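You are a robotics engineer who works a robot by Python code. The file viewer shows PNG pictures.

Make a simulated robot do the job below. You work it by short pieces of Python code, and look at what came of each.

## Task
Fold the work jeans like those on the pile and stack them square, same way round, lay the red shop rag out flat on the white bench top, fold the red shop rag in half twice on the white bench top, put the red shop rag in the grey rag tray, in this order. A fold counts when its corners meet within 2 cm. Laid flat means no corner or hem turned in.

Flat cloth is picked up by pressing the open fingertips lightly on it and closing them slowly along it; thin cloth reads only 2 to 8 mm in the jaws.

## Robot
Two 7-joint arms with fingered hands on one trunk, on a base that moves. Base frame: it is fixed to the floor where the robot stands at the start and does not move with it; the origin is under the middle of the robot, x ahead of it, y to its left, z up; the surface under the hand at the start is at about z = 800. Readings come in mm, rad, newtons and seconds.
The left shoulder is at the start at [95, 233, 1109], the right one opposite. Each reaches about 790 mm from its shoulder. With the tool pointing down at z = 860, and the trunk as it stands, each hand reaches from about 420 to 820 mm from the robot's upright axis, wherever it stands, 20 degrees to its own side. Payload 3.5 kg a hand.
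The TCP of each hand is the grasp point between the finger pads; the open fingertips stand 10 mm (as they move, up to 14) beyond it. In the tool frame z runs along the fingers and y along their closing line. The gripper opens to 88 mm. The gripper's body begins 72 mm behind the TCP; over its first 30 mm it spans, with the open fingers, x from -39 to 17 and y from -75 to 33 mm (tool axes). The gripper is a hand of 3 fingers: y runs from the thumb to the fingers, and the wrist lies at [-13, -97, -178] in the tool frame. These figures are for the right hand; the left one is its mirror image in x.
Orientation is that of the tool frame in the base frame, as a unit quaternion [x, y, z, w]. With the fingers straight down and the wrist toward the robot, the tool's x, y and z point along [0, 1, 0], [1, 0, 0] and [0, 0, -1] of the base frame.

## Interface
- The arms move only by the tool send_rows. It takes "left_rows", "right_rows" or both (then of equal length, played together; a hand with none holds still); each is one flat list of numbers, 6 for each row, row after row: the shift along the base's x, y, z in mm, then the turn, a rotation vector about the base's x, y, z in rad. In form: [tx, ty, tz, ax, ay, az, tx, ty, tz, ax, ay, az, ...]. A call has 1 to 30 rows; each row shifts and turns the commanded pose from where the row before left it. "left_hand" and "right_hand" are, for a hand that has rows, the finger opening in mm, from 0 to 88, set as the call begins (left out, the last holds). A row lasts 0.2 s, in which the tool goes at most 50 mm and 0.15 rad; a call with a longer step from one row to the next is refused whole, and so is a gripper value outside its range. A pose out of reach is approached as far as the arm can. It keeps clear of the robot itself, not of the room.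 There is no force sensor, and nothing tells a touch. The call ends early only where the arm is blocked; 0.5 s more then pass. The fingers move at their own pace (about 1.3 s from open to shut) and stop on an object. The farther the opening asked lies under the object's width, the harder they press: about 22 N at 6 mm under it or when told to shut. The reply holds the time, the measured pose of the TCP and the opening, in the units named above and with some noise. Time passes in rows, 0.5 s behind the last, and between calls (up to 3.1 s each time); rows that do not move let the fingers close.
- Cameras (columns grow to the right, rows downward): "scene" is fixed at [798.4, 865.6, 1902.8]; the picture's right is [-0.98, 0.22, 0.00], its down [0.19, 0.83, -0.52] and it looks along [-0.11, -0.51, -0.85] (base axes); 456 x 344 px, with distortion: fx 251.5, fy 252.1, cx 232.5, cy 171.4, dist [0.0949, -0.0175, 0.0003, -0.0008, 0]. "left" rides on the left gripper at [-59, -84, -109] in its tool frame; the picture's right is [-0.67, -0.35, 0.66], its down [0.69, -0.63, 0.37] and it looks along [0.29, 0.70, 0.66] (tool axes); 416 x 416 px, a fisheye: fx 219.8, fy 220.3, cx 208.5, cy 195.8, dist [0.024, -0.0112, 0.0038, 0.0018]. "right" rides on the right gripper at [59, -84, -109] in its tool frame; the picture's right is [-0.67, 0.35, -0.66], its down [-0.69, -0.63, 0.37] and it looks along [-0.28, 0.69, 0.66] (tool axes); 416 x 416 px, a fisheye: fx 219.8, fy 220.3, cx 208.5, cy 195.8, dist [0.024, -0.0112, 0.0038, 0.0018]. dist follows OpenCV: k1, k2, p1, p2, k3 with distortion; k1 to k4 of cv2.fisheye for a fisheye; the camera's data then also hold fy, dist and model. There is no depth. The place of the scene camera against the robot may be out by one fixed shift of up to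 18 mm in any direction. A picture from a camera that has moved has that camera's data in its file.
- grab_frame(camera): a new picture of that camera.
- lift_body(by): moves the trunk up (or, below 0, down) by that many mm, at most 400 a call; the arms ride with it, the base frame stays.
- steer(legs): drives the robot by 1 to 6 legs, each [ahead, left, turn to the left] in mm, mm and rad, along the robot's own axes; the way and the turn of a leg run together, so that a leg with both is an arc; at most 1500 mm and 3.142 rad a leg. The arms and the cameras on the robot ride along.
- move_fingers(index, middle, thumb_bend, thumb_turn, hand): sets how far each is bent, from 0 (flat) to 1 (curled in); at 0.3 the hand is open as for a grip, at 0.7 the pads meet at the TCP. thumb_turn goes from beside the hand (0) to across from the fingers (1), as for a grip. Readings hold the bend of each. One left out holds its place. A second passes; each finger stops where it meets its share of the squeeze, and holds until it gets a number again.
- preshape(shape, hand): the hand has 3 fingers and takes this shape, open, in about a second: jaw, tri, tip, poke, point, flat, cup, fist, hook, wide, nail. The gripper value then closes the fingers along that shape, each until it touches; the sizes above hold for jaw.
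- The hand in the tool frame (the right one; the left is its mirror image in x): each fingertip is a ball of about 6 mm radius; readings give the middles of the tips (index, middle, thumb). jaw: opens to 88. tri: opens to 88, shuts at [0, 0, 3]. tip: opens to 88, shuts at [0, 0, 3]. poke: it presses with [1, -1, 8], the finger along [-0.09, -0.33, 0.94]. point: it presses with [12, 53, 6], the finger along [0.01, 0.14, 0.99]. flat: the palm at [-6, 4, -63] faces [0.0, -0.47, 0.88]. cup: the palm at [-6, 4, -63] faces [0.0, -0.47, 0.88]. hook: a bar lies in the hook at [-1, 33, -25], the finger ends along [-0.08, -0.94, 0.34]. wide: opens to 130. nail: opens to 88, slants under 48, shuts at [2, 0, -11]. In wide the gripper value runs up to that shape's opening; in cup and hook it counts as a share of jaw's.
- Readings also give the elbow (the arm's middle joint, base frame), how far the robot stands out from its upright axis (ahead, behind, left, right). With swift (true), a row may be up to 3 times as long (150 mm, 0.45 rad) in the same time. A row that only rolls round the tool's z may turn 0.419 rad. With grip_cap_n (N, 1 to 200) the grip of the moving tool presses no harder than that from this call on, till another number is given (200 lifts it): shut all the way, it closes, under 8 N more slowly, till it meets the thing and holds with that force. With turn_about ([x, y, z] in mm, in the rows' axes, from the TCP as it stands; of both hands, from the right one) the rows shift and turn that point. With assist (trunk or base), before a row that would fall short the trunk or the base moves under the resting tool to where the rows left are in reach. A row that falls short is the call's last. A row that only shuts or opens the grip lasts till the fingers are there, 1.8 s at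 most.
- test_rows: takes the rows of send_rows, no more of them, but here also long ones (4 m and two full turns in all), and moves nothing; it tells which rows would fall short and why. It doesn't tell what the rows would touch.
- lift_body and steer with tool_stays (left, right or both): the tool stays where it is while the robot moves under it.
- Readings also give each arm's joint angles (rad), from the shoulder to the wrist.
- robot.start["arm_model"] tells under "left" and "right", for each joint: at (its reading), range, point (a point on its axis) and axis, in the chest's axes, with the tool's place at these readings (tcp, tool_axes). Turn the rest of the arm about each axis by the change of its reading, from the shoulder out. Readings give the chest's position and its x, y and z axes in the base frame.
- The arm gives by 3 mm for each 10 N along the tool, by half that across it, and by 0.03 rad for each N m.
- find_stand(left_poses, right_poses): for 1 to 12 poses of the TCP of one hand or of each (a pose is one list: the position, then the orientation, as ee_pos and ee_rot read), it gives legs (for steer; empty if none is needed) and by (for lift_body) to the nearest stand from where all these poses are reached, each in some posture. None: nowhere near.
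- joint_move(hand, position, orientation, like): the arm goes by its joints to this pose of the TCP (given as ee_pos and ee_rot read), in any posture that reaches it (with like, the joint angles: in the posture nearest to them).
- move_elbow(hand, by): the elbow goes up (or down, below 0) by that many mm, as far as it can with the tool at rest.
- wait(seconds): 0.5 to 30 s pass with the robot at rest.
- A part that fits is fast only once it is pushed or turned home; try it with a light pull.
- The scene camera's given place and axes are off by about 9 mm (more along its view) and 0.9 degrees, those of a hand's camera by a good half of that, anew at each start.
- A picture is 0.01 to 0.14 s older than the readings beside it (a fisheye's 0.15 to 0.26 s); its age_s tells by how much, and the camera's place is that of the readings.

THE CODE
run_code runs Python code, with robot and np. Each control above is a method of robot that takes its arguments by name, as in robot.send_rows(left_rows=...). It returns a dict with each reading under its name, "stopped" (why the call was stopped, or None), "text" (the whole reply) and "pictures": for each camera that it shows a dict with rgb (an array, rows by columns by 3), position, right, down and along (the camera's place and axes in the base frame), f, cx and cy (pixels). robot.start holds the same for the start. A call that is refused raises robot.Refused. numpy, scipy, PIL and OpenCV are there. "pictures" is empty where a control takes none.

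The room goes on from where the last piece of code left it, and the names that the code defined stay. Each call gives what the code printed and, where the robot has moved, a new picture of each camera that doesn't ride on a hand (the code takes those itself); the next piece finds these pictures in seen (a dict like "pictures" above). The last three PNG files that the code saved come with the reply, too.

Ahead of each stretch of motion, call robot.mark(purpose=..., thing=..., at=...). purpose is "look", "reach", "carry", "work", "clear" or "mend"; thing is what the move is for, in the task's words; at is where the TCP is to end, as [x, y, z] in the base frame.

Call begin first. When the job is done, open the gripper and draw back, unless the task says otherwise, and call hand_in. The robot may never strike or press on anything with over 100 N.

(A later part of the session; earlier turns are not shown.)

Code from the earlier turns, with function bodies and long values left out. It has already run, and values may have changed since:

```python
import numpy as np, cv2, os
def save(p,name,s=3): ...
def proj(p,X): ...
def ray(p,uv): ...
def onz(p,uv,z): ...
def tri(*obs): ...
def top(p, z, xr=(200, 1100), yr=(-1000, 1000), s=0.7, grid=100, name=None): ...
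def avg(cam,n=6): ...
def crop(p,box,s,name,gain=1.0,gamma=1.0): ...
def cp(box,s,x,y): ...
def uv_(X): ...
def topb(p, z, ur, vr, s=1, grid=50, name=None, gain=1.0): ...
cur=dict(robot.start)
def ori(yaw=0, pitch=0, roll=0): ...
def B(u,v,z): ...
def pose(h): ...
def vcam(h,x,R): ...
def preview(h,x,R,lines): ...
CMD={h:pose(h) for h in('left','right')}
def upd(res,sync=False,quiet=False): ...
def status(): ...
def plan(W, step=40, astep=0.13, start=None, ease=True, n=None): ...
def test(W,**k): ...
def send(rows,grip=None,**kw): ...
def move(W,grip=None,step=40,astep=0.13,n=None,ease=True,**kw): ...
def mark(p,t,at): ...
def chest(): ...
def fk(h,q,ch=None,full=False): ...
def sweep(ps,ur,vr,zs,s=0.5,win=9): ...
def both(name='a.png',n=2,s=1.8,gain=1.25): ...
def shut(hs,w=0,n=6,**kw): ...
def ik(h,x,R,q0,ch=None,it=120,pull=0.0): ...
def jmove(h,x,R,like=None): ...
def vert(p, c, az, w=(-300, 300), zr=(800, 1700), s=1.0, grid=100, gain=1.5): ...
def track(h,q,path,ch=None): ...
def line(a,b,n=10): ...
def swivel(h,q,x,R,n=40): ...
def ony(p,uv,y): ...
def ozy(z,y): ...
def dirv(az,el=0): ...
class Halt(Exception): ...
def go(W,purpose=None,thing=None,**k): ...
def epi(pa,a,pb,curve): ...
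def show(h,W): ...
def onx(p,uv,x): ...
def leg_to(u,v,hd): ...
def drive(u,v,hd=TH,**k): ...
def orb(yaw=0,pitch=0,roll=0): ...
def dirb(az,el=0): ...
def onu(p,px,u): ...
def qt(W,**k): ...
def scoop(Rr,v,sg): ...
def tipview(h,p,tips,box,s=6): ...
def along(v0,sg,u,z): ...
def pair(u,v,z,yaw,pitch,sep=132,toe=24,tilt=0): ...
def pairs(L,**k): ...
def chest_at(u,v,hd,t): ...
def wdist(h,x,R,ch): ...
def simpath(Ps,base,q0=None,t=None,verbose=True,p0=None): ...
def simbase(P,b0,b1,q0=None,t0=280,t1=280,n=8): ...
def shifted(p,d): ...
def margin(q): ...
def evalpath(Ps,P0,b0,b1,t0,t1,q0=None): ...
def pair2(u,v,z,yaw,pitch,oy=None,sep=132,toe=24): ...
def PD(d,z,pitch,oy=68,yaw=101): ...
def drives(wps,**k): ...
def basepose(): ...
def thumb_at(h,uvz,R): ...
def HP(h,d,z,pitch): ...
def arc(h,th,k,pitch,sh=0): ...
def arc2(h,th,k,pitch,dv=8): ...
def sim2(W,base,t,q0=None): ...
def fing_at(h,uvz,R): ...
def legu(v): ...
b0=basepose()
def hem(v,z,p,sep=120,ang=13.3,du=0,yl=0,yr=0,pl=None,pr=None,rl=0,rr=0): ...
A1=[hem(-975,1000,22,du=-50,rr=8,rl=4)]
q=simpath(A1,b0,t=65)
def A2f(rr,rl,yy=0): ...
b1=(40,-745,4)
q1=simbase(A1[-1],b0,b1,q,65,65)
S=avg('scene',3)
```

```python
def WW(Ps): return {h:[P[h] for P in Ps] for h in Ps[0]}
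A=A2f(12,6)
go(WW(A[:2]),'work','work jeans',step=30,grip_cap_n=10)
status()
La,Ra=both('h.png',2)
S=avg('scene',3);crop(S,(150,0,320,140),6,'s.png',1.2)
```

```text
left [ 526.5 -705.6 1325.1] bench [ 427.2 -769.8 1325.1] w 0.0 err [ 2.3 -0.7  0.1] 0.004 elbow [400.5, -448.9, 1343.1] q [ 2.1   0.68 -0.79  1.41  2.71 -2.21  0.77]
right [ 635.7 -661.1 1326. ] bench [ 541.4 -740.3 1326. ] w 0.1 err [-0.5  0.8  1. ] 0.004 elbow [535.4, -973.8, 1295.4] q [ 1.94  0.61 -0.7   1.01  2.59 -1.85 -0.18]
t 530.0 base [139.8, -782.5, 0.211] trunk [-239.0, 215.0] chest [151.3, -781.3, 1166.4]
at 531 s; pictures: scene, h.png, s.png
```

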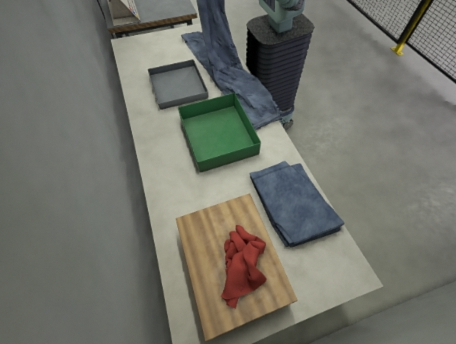

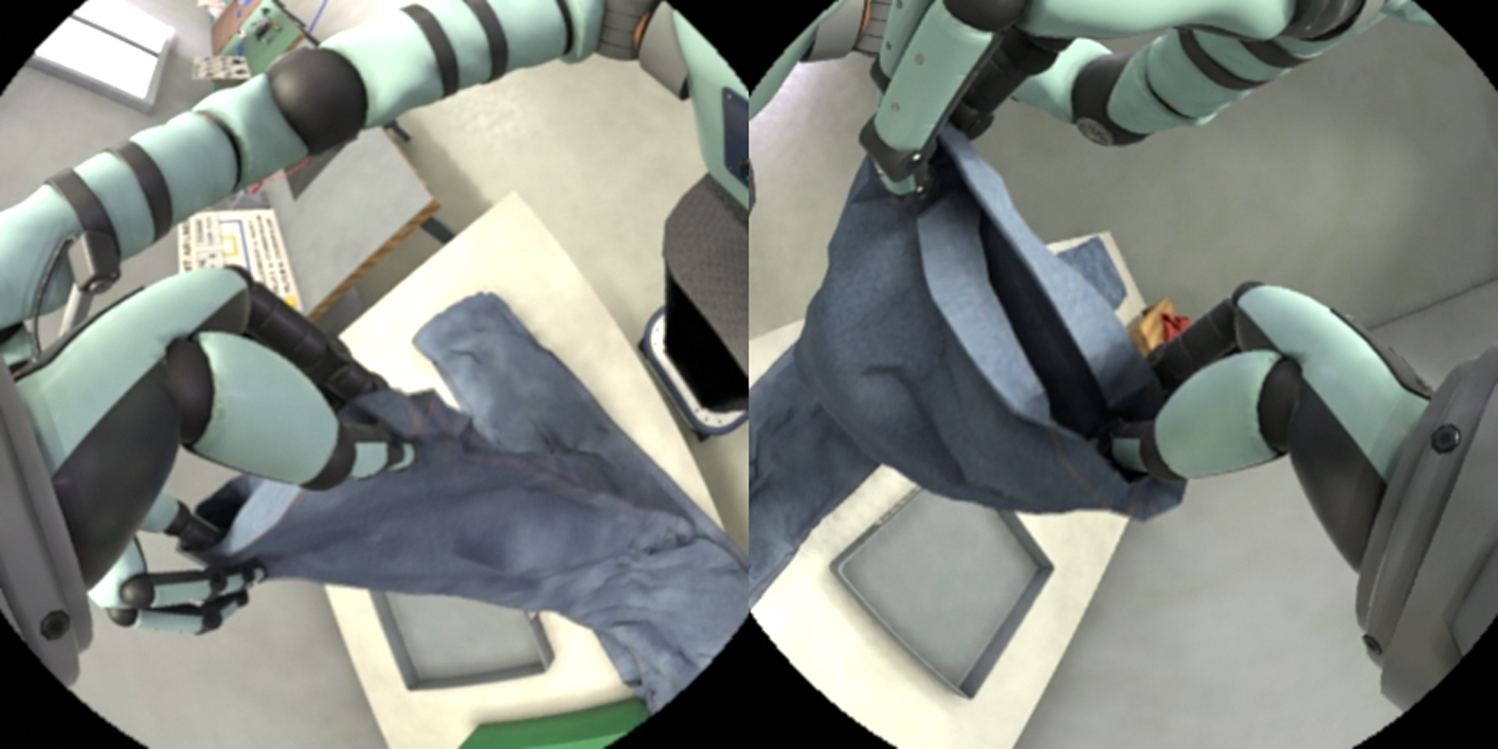

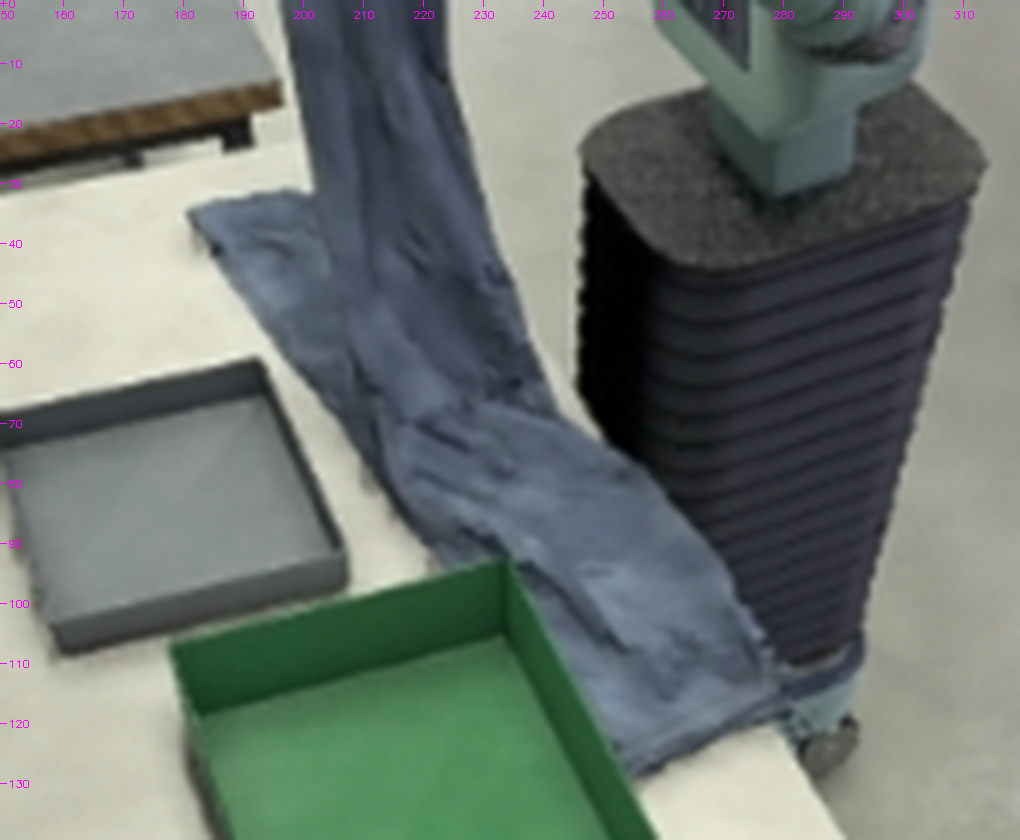

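```python
La=avg('left',5);S=avg('scene',6)
a=topb(La,812,(250,750),(-1150,-50),1.3,50,None,1.3);b=topb(S,812,(250,750),(-1150,-50),1.3,50,None,1.4)
from PIL import Image
Image.fromarray(np.vstack([np.asarray(a),np.asarray(b)])).save('t.png')
crop(La,(220,200,416,416),5,'l.png',1.4)
```

```text
at 531 s; pictures: t.png, l.png
```

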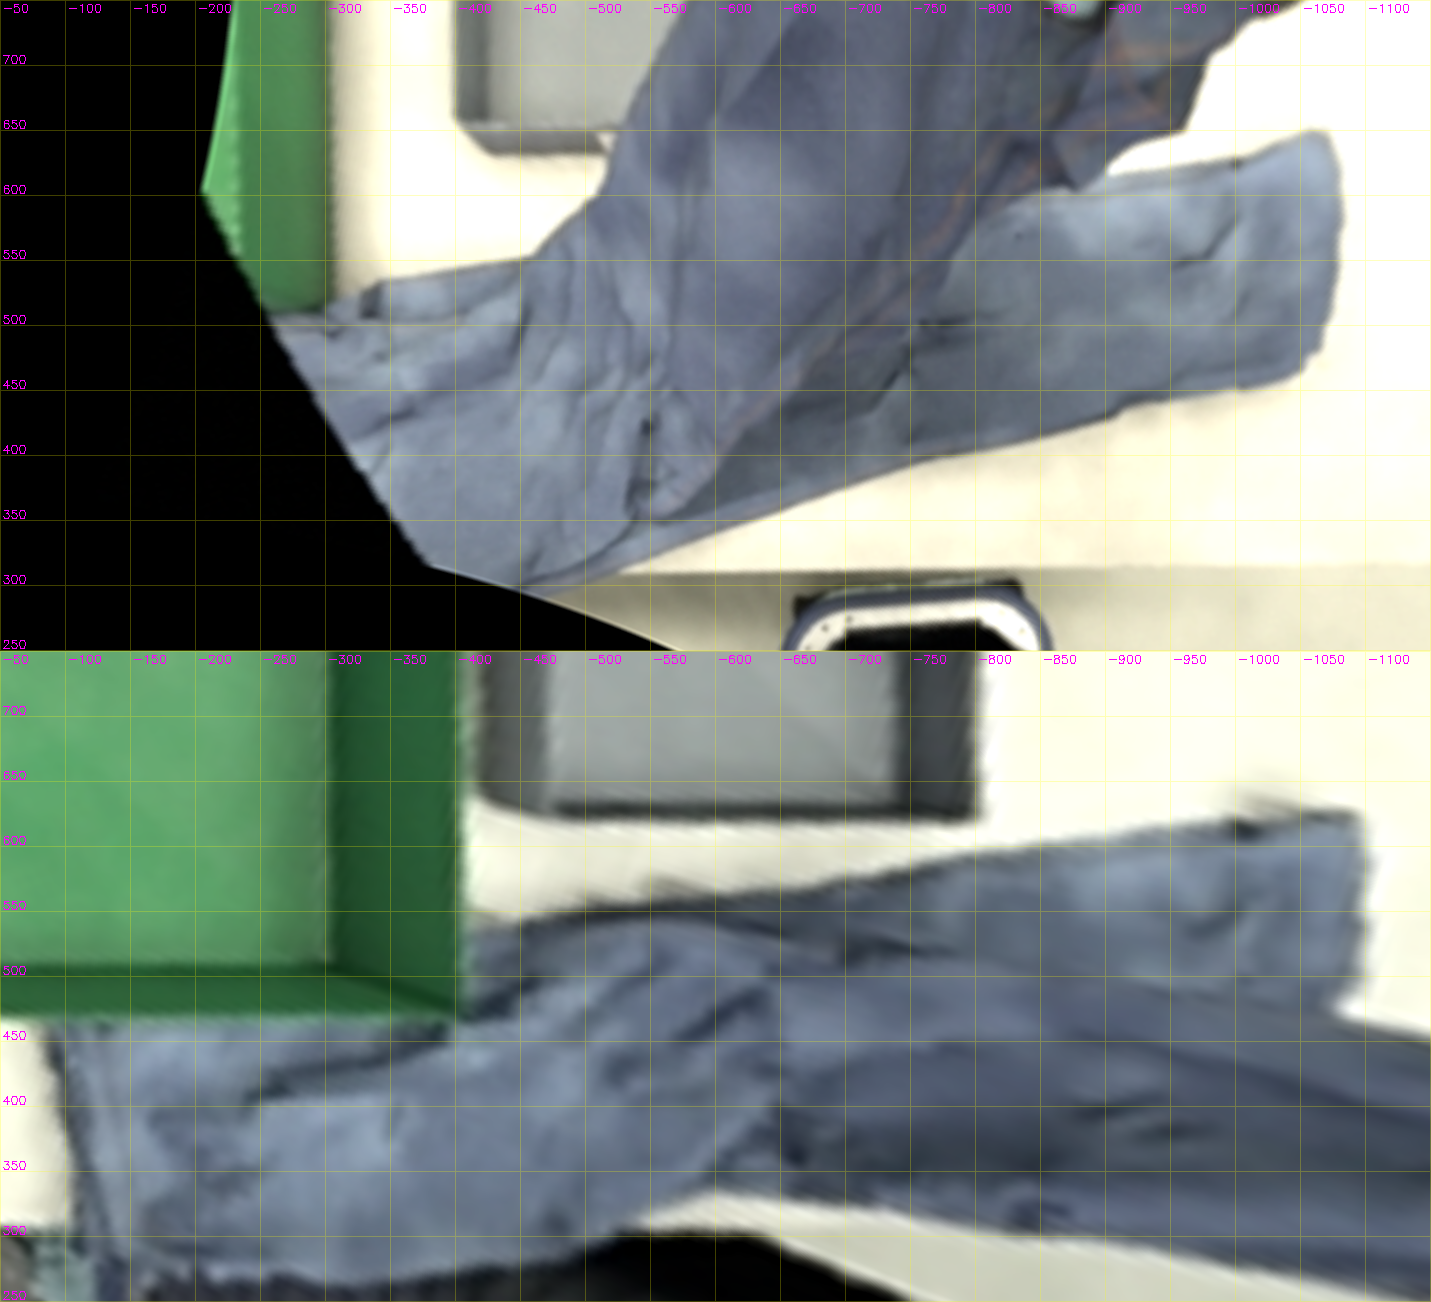

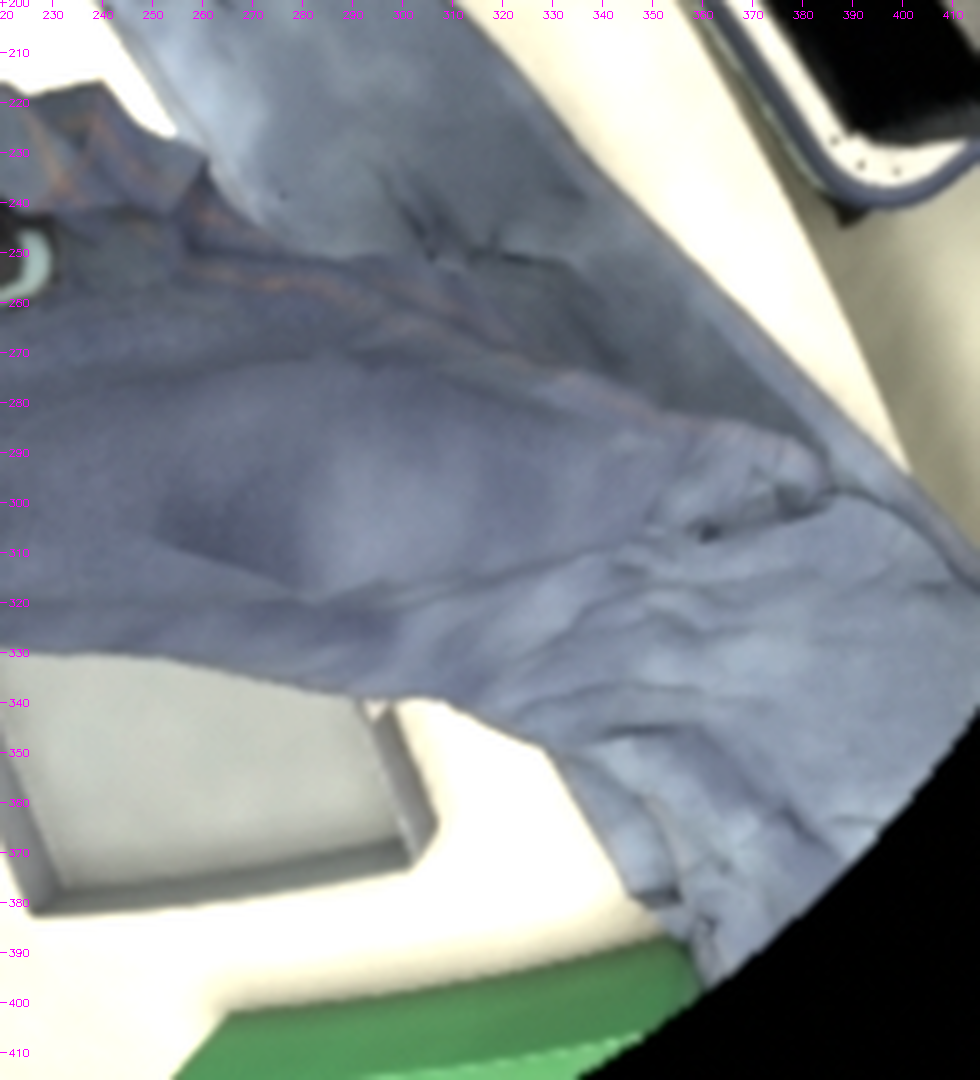

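```python
k=dict(rr=10,rl=6)
go(WW([hem(-870,1325,20,**k)]),'work','work jeans',step=22,grip_cap_n=10)
status()
La=avg('left',4);S=avg('scene',5)
def two(La,S,ur=(250,750),vr=(-1150,-50),z=812,s=1.3,g1=1.3,g2=1.4,name='t.png'):
    a=topb(La,z,ur,vr,s,50,None,g1);b=topb(S,z,ur,vr,s,50,None,g2)
    Image.fromarray(np.vstack([np.asarray(a),np.asarray(b)])).save(name)
two(La,S)
crop(S,(150,0,320,140),6,'s.png',1.2)
```

```text
left [ 568.2 -816.9 1324.7] bench [ 453.6 -885.7 1324.7] w 0.0 err [ 1.7 -1.6 -0.3] 0.005 elbow [397.9, -604.4, 1365.7] q [ 2.35  0.22 -0.91  0.73  2.66 -2.34  0.64]
right [ 680.6 -773.2 1326.5] bench [ 570.9 -857.4 1326.5] w 0.1 err [ 2.1 -1.   1.5] 0.008 elbow [548.8, -1024.0, 1255.8] q [ 1.77  0.74 -0.4   0.97  2.74 -2.15 -0.12]
t 533.0 base [139.7, -782.5, 0.211] trunk [-239.0, 215.0] chest [153.3, -783.0, 1164.2]
at 534 s; pictures: scene, t.png, s.png
```

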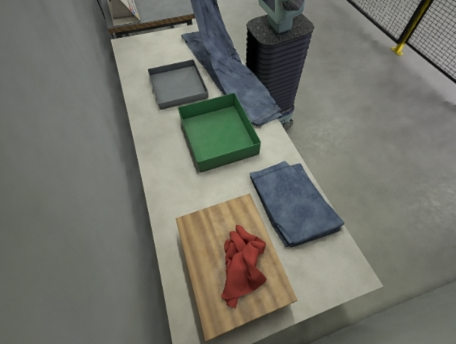

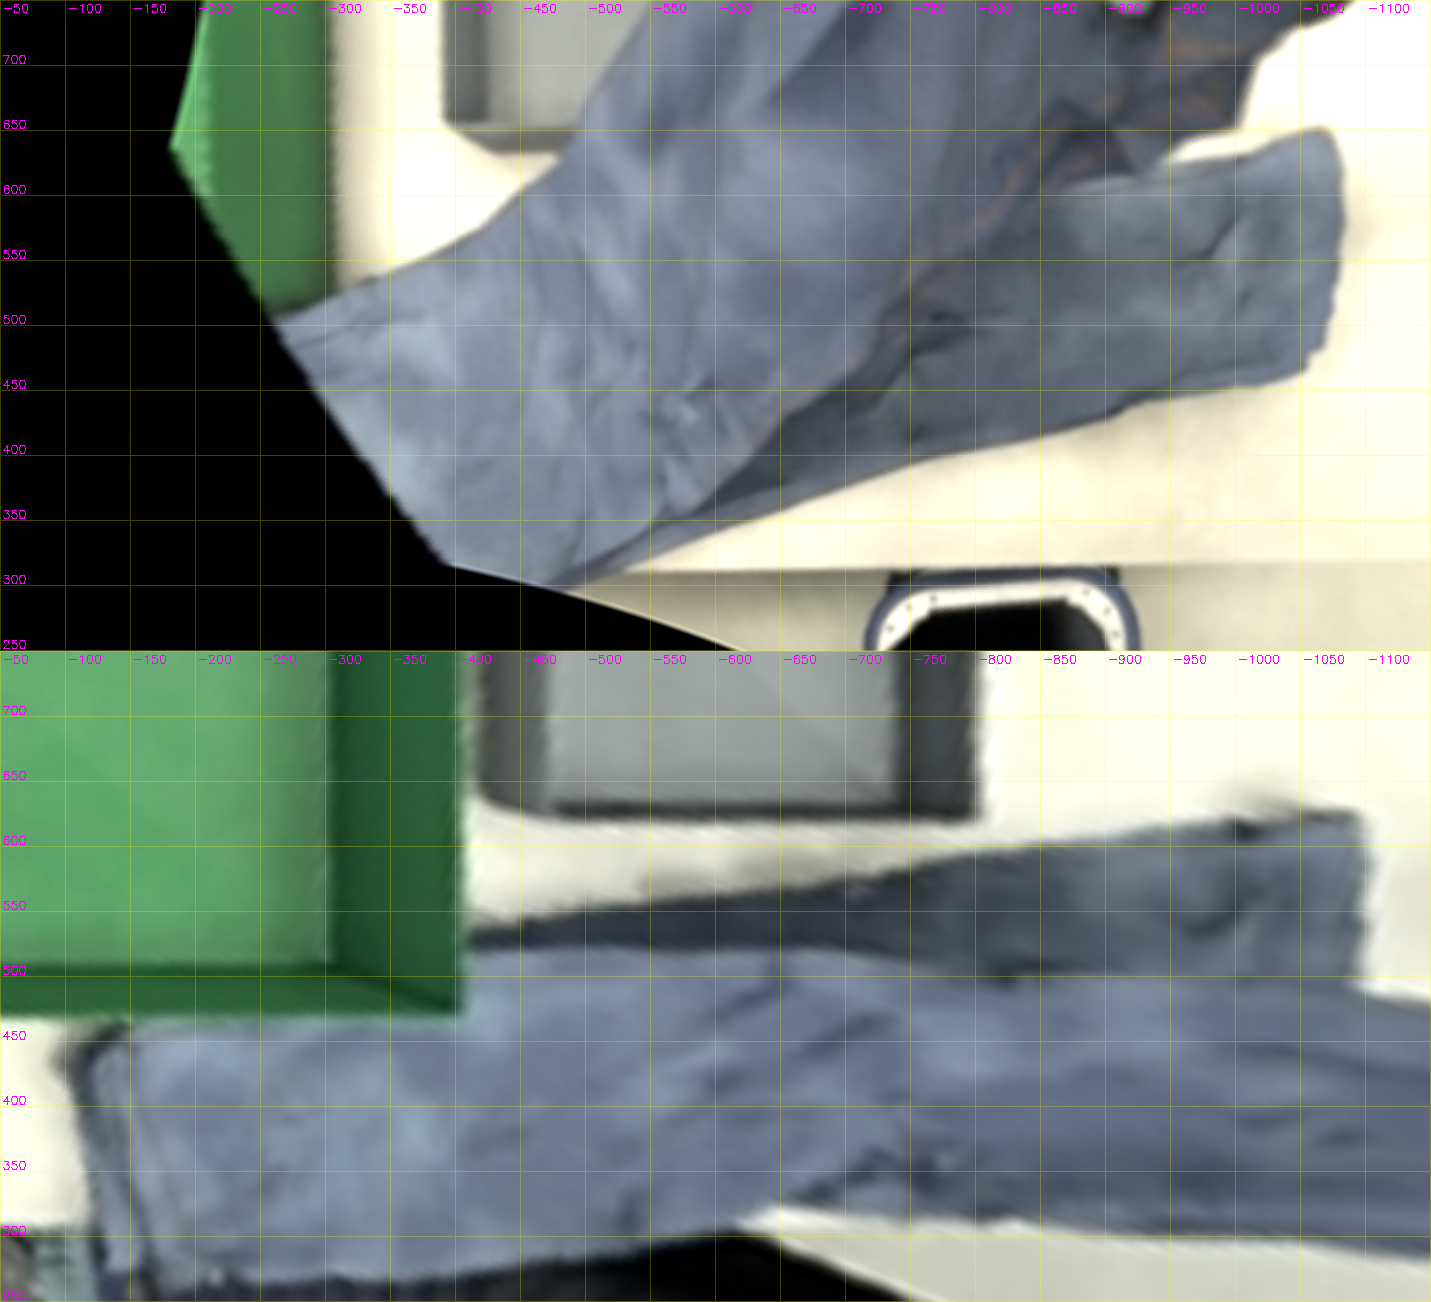

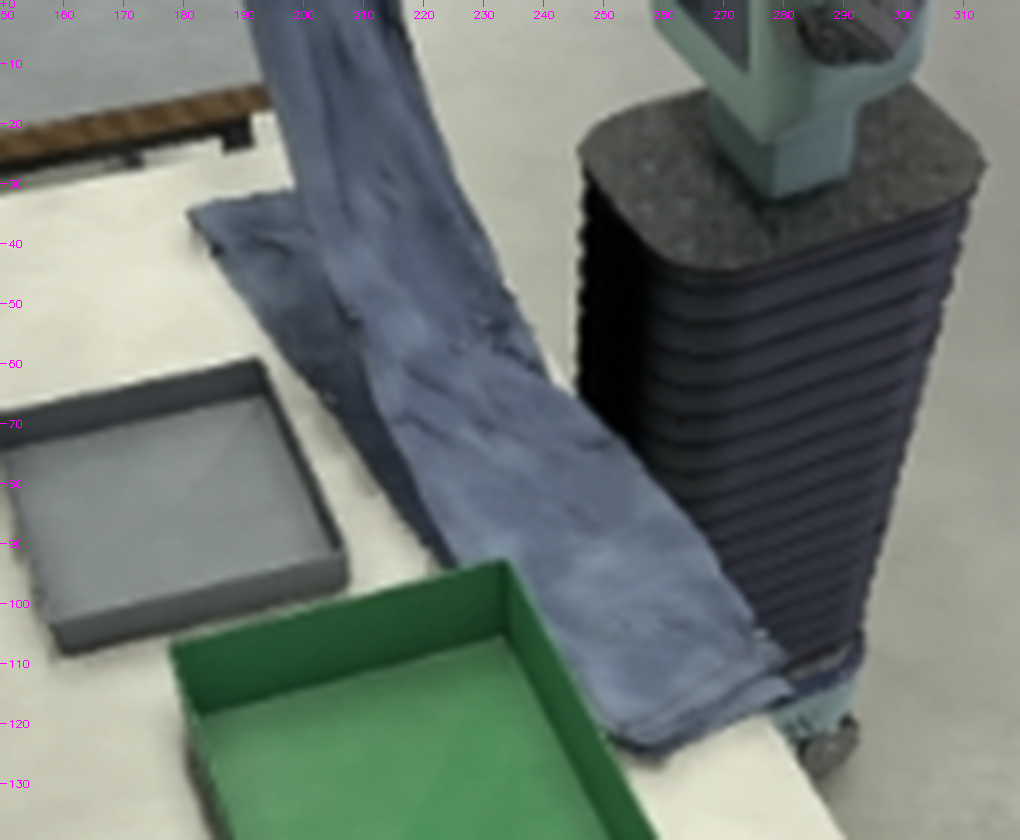

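```python
S=avg('scene',12)
a=topb(S,812,(220,560),(-520,-40),2.5,50,'t.png',1.5)
crop(S,(235,90,300,135),16,'s.png',1.5)
Ra=avg('right',3);crop(Ra,(0,0,416,416),2,'r.png',1.3)
```

```text
at 534 s; pictures: t.png, s.png, r.png
```

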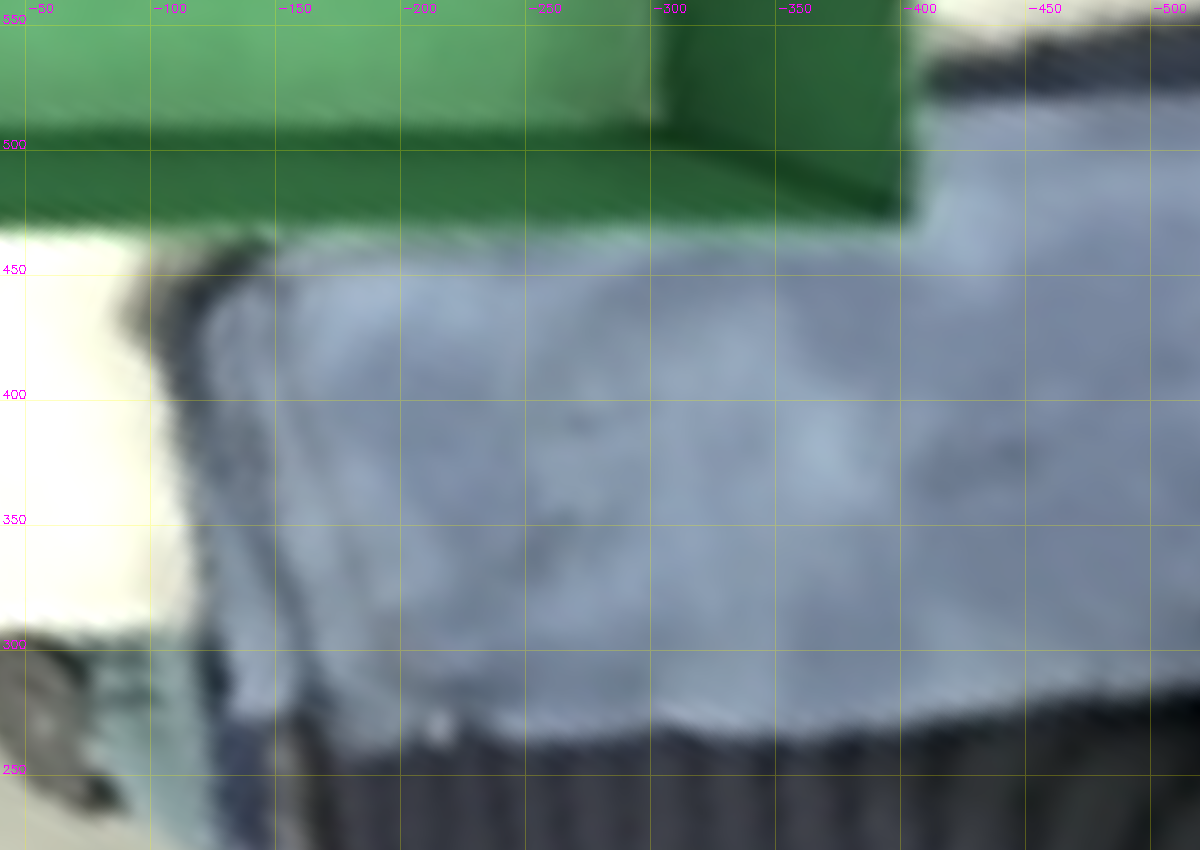

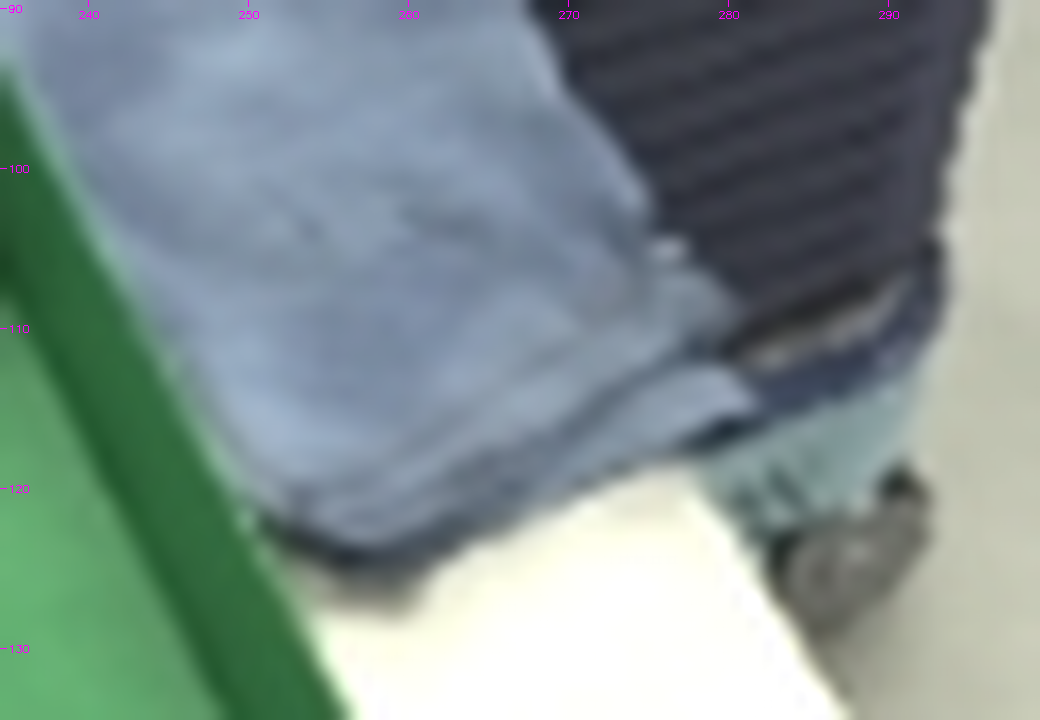

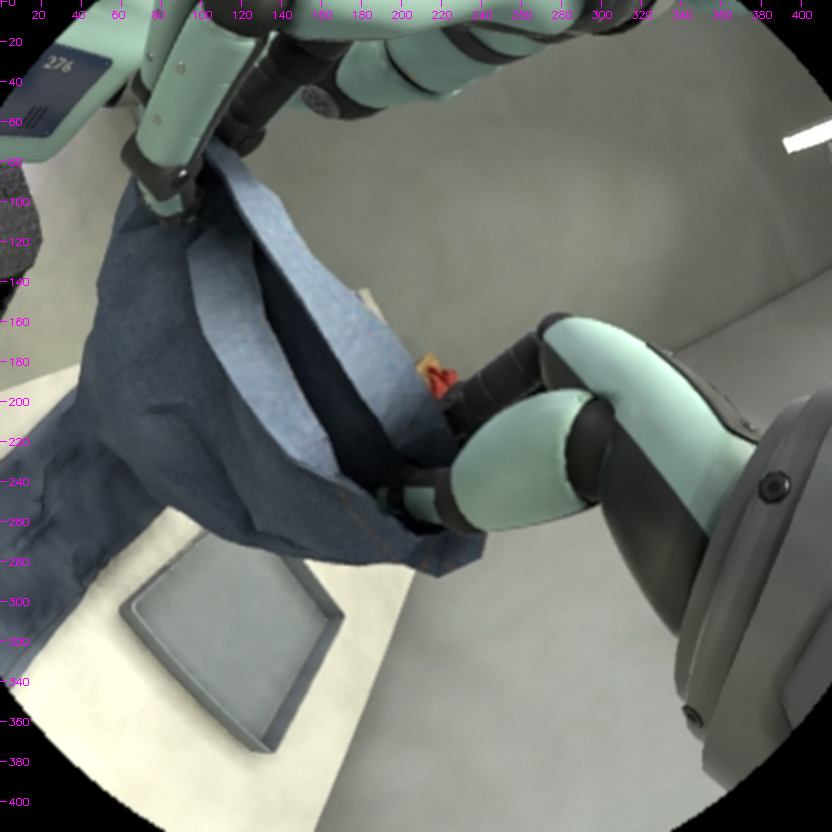

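```python
go(WW([hem(-920,1180,20,**k)]),'work','work jeans',step=22,grip_cap_n=10)
La=avg('left',4);S=avg('scene',5)
two(La,S)
```

```text
at 537 s; pictures: scene, t.png
```

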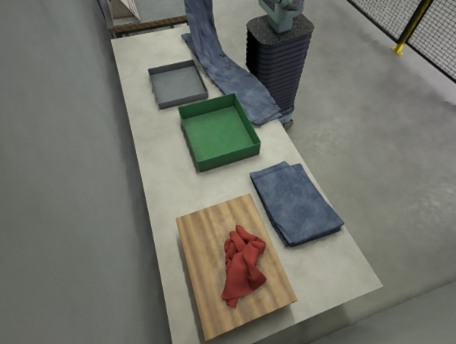

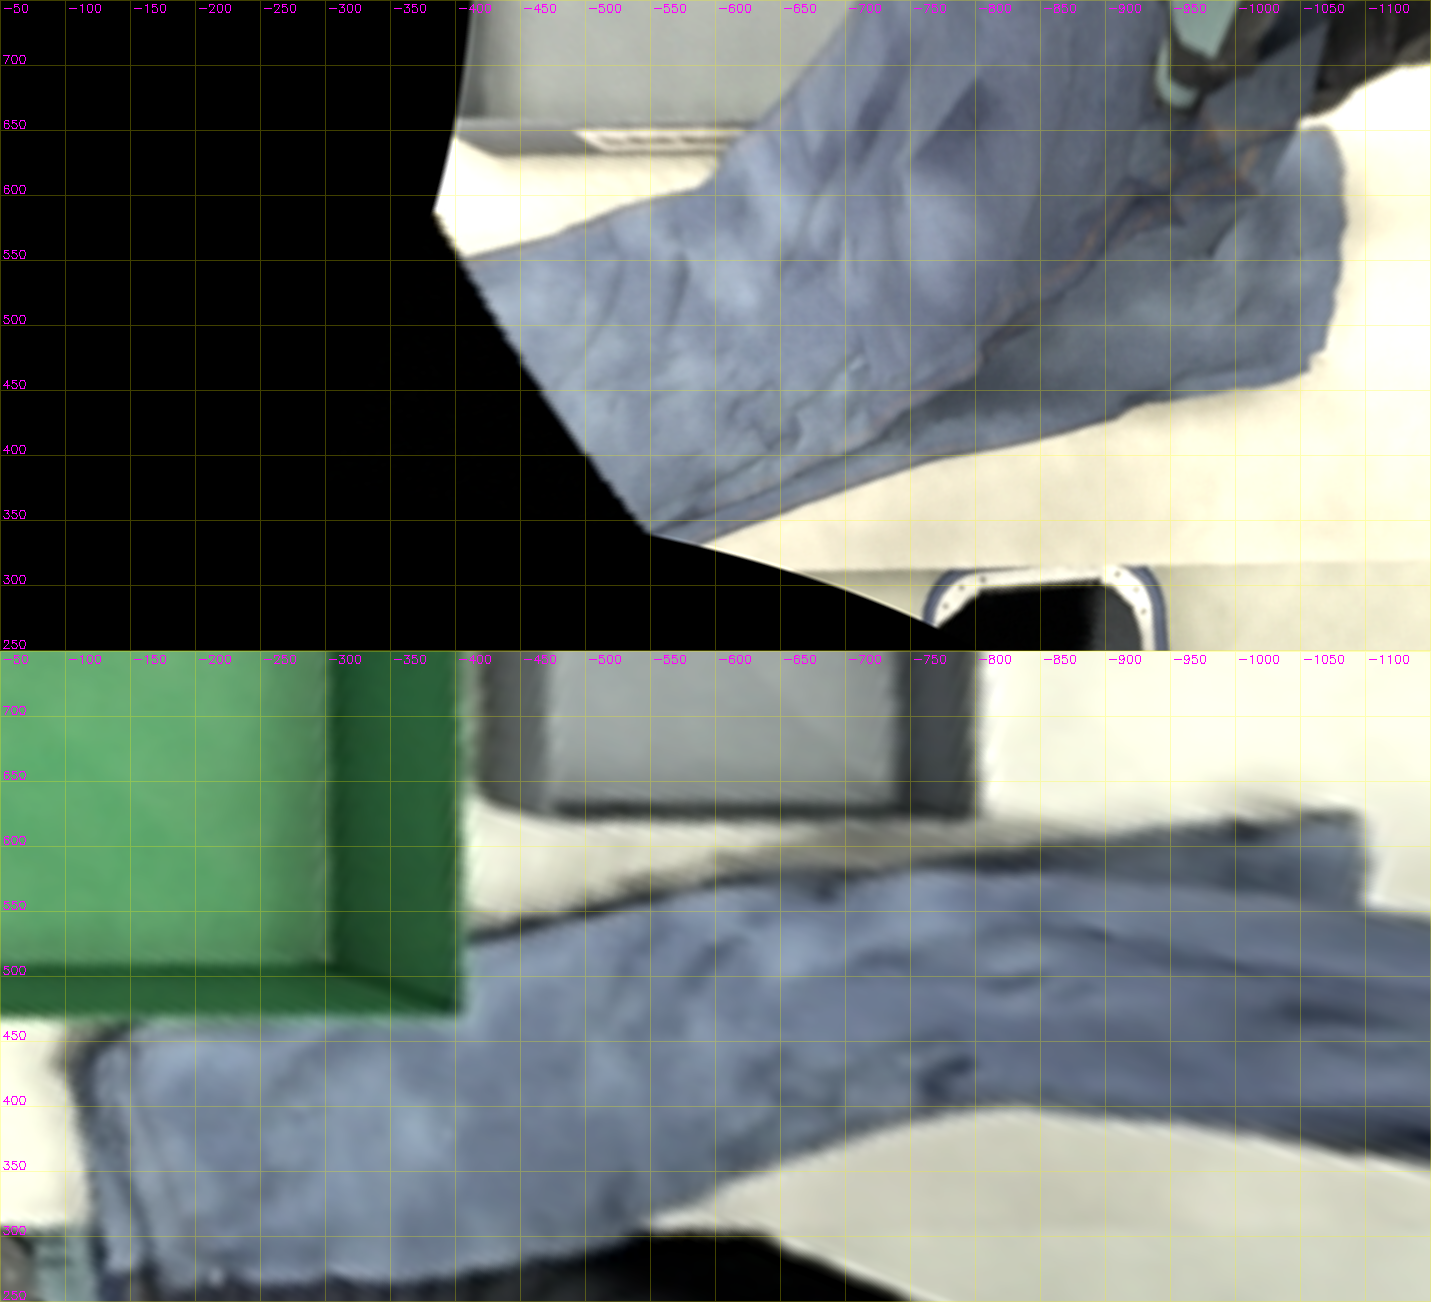

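```python
def hem2(v,z,p,dz=0,**k):
    P=hem(v,z,p,**k)
    return {'left':(P['left'][0]-[0,0,dz/2],P['left'][1]),'right':(P['right'][0]+[0,0,dz/2],P['right'][1])}
k=dict(rr=12,rl=10)
go(WW([hem2(-965,1180,24,dz=20,du=-50,ang=8,**k)]),'work','work jeans',step=20,grip_cap_n=10)
status()
La=avg('left',4);S=avg('scene',5)
two(La,S)
```

```text
left hand would fall short: row 4, 5 (row 4: the arm would meet the robot's body; short by 5.0 mm and 0.017 rad; the last pose is in reach with the trunk moved by 50.0 mm; with assist the robot looks for a place from which the rows are in reach)
left fingertips at the last pose, as now bent (base frame): [[547.0, -910.0, 1165.0], [559.0, -906.0, 1168.0], [549.0, -900.0, 1171.0]]
right fingertips at the last pose, as now bent (base frame): [[662.0, -873.0, 1187.0], [674.0, -871.0, 1189.0], [669.0, -879.0, 1186.0]]
Traceback (most recent call last):
  File "code181", line 5, in <module>
    go(WW([hem2(-965,1180,24,dz=20,du=-50,ang=8,**k)]),'work','work jeans',step=20,grip_cap_n=10)
    ~~^^^^^^^^^^^^^^^^^^^^^^^^^^^^^^^^^^^^^^^^^^^^^^^^^^^^^^^^^^^^^^^^^^^^^^^^^^^^^^^^^^^^^^^^^^^
  File "code48", line 8, in go
    if 'every row is in reach' not in t: print(t); raise Halt('not in reach')
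                                                   ^^^^^^^^^^^^^^^^^^^^^^^^^^
Halt: not in reach
at 537 s; pictures: scene
```

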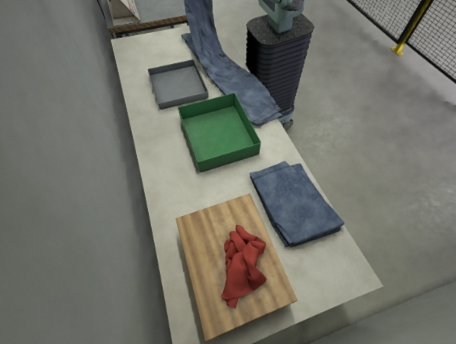

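```python
for rr,rl in[(10,4),(6,6),(4,0),(10,0)]:
    print(rr,rl,qt(WW([hem2(-965,1180,22,dz=20,du=-50,ang=8,rr=rr,rl=rl)]),step=20),'||',qt(WW([hem2(-965,1180,22,dz=20,du=-50,ang=8,rr=rr,rl=rl),hem2(-1000,1070,22,dz=20,du=-50,ang=8,rr=rr,rl=rl)]),step=20))
```

```text
10 4 left hand would fall short: row 5 (row 5: the arm would meet the robot's body; short by 4.0 mm and 0.0 rad; the last pose is in reach with the trunk moved by 50.0 mm; wit || left hand would fall short: row 4, 5, 6 (row 4: the arm would meet the robot's body; short by 7.0 mm and 0.017 rad; the last pose is in reach with the trunk moved by 50.0
6 6 every row is in reach || left hand would fall short: row 4, 5, 6 (row 4: the arm would meet the robot's body; short by 5.0 mm and 0.017 rad; the last pose is in reach with the trunk moved by 50.0
4 0 left hand would fall short: row 5 (row 5: the arm would meet the robot's body; short by 6.0 mm and 0.017 rad; the last pose is in reach with the trunk moved by 50.0 mm; w || left hand would fall short: row 4, 5, 6 (row 4: the arm would meet the robot's body; short by 8.0 mm and 0.017 rad; no clear posture reaches the last pose from here; it d
10 0 left hand would fall short: row 5 (row 5: the arm would meet the robot's body; short by 6.0 mm and 0.017 rad; the last pose is in reach with the trunk moved by 50.0 mm; w || left hand would fall short: row 4, 5, 6 (row 4: the arm would meet the robot's body; short by 8.0 mm and 0.017 rad; no clear posture reaches the last pose from here; it d
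at 537 s; pictures: scene
```

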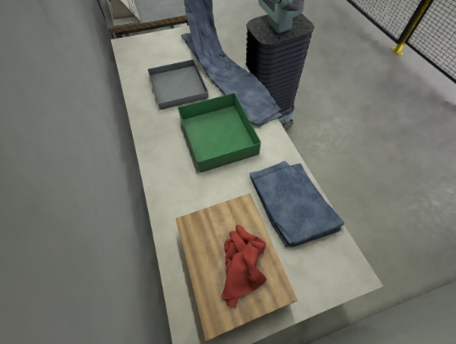

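```python
k=dict(rr=10,rl=6)
P1=hem2(-965,1180,22,dz=20,du=-50,ang=8,pl=0,**k);P2=hem2(-1000,1070,22,dz=20,du=-50,ang=8,pl=8,**k)
print(qt(WW([P1,P2]),step=20))
go(WW([P1]),'work','work jeans',step=20,grip_cap_n=10)
La=avg('left',4);S=avg('scene',5)
two(La,S)
```

```text
every row is in reach
at 539 s; pictures: scene, t.png
```

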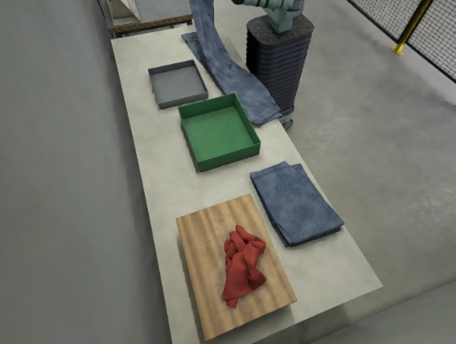

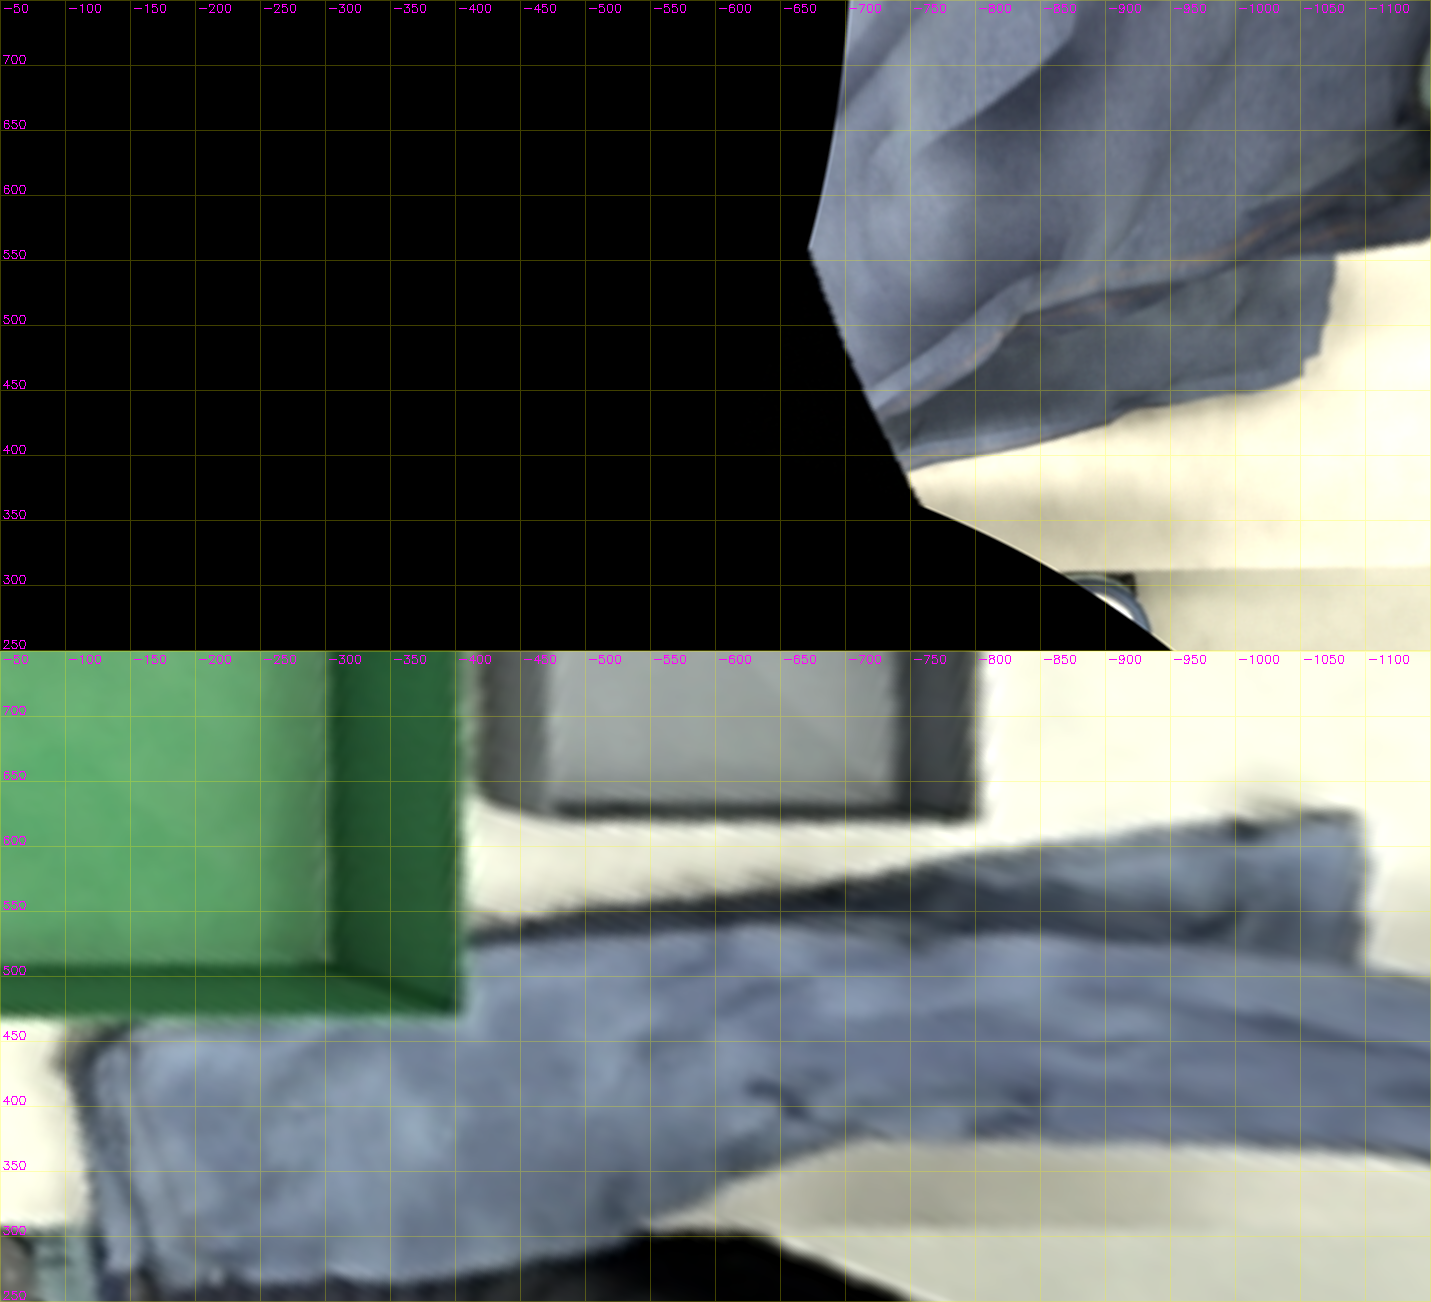

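```python
P2=hem2(-995,1060,20,dz=16,du=-40,ang=9,pl=0,**k)
go(WW([P2]),'work','work jeans',step=20,grip_cap_n=10)
La=avg('left',4);S=avg('scene',5);Ra=avg('right',4)
two(La,S)
crop(S,(150,0,320,140),6,'s.png',1.2)
topb(Ra,812,(250,750),(-1200,-300),1.3,50,'r.png',1.4);
```

```text
at 541 s; pictures: scene, t.png, s.png, r.png
```

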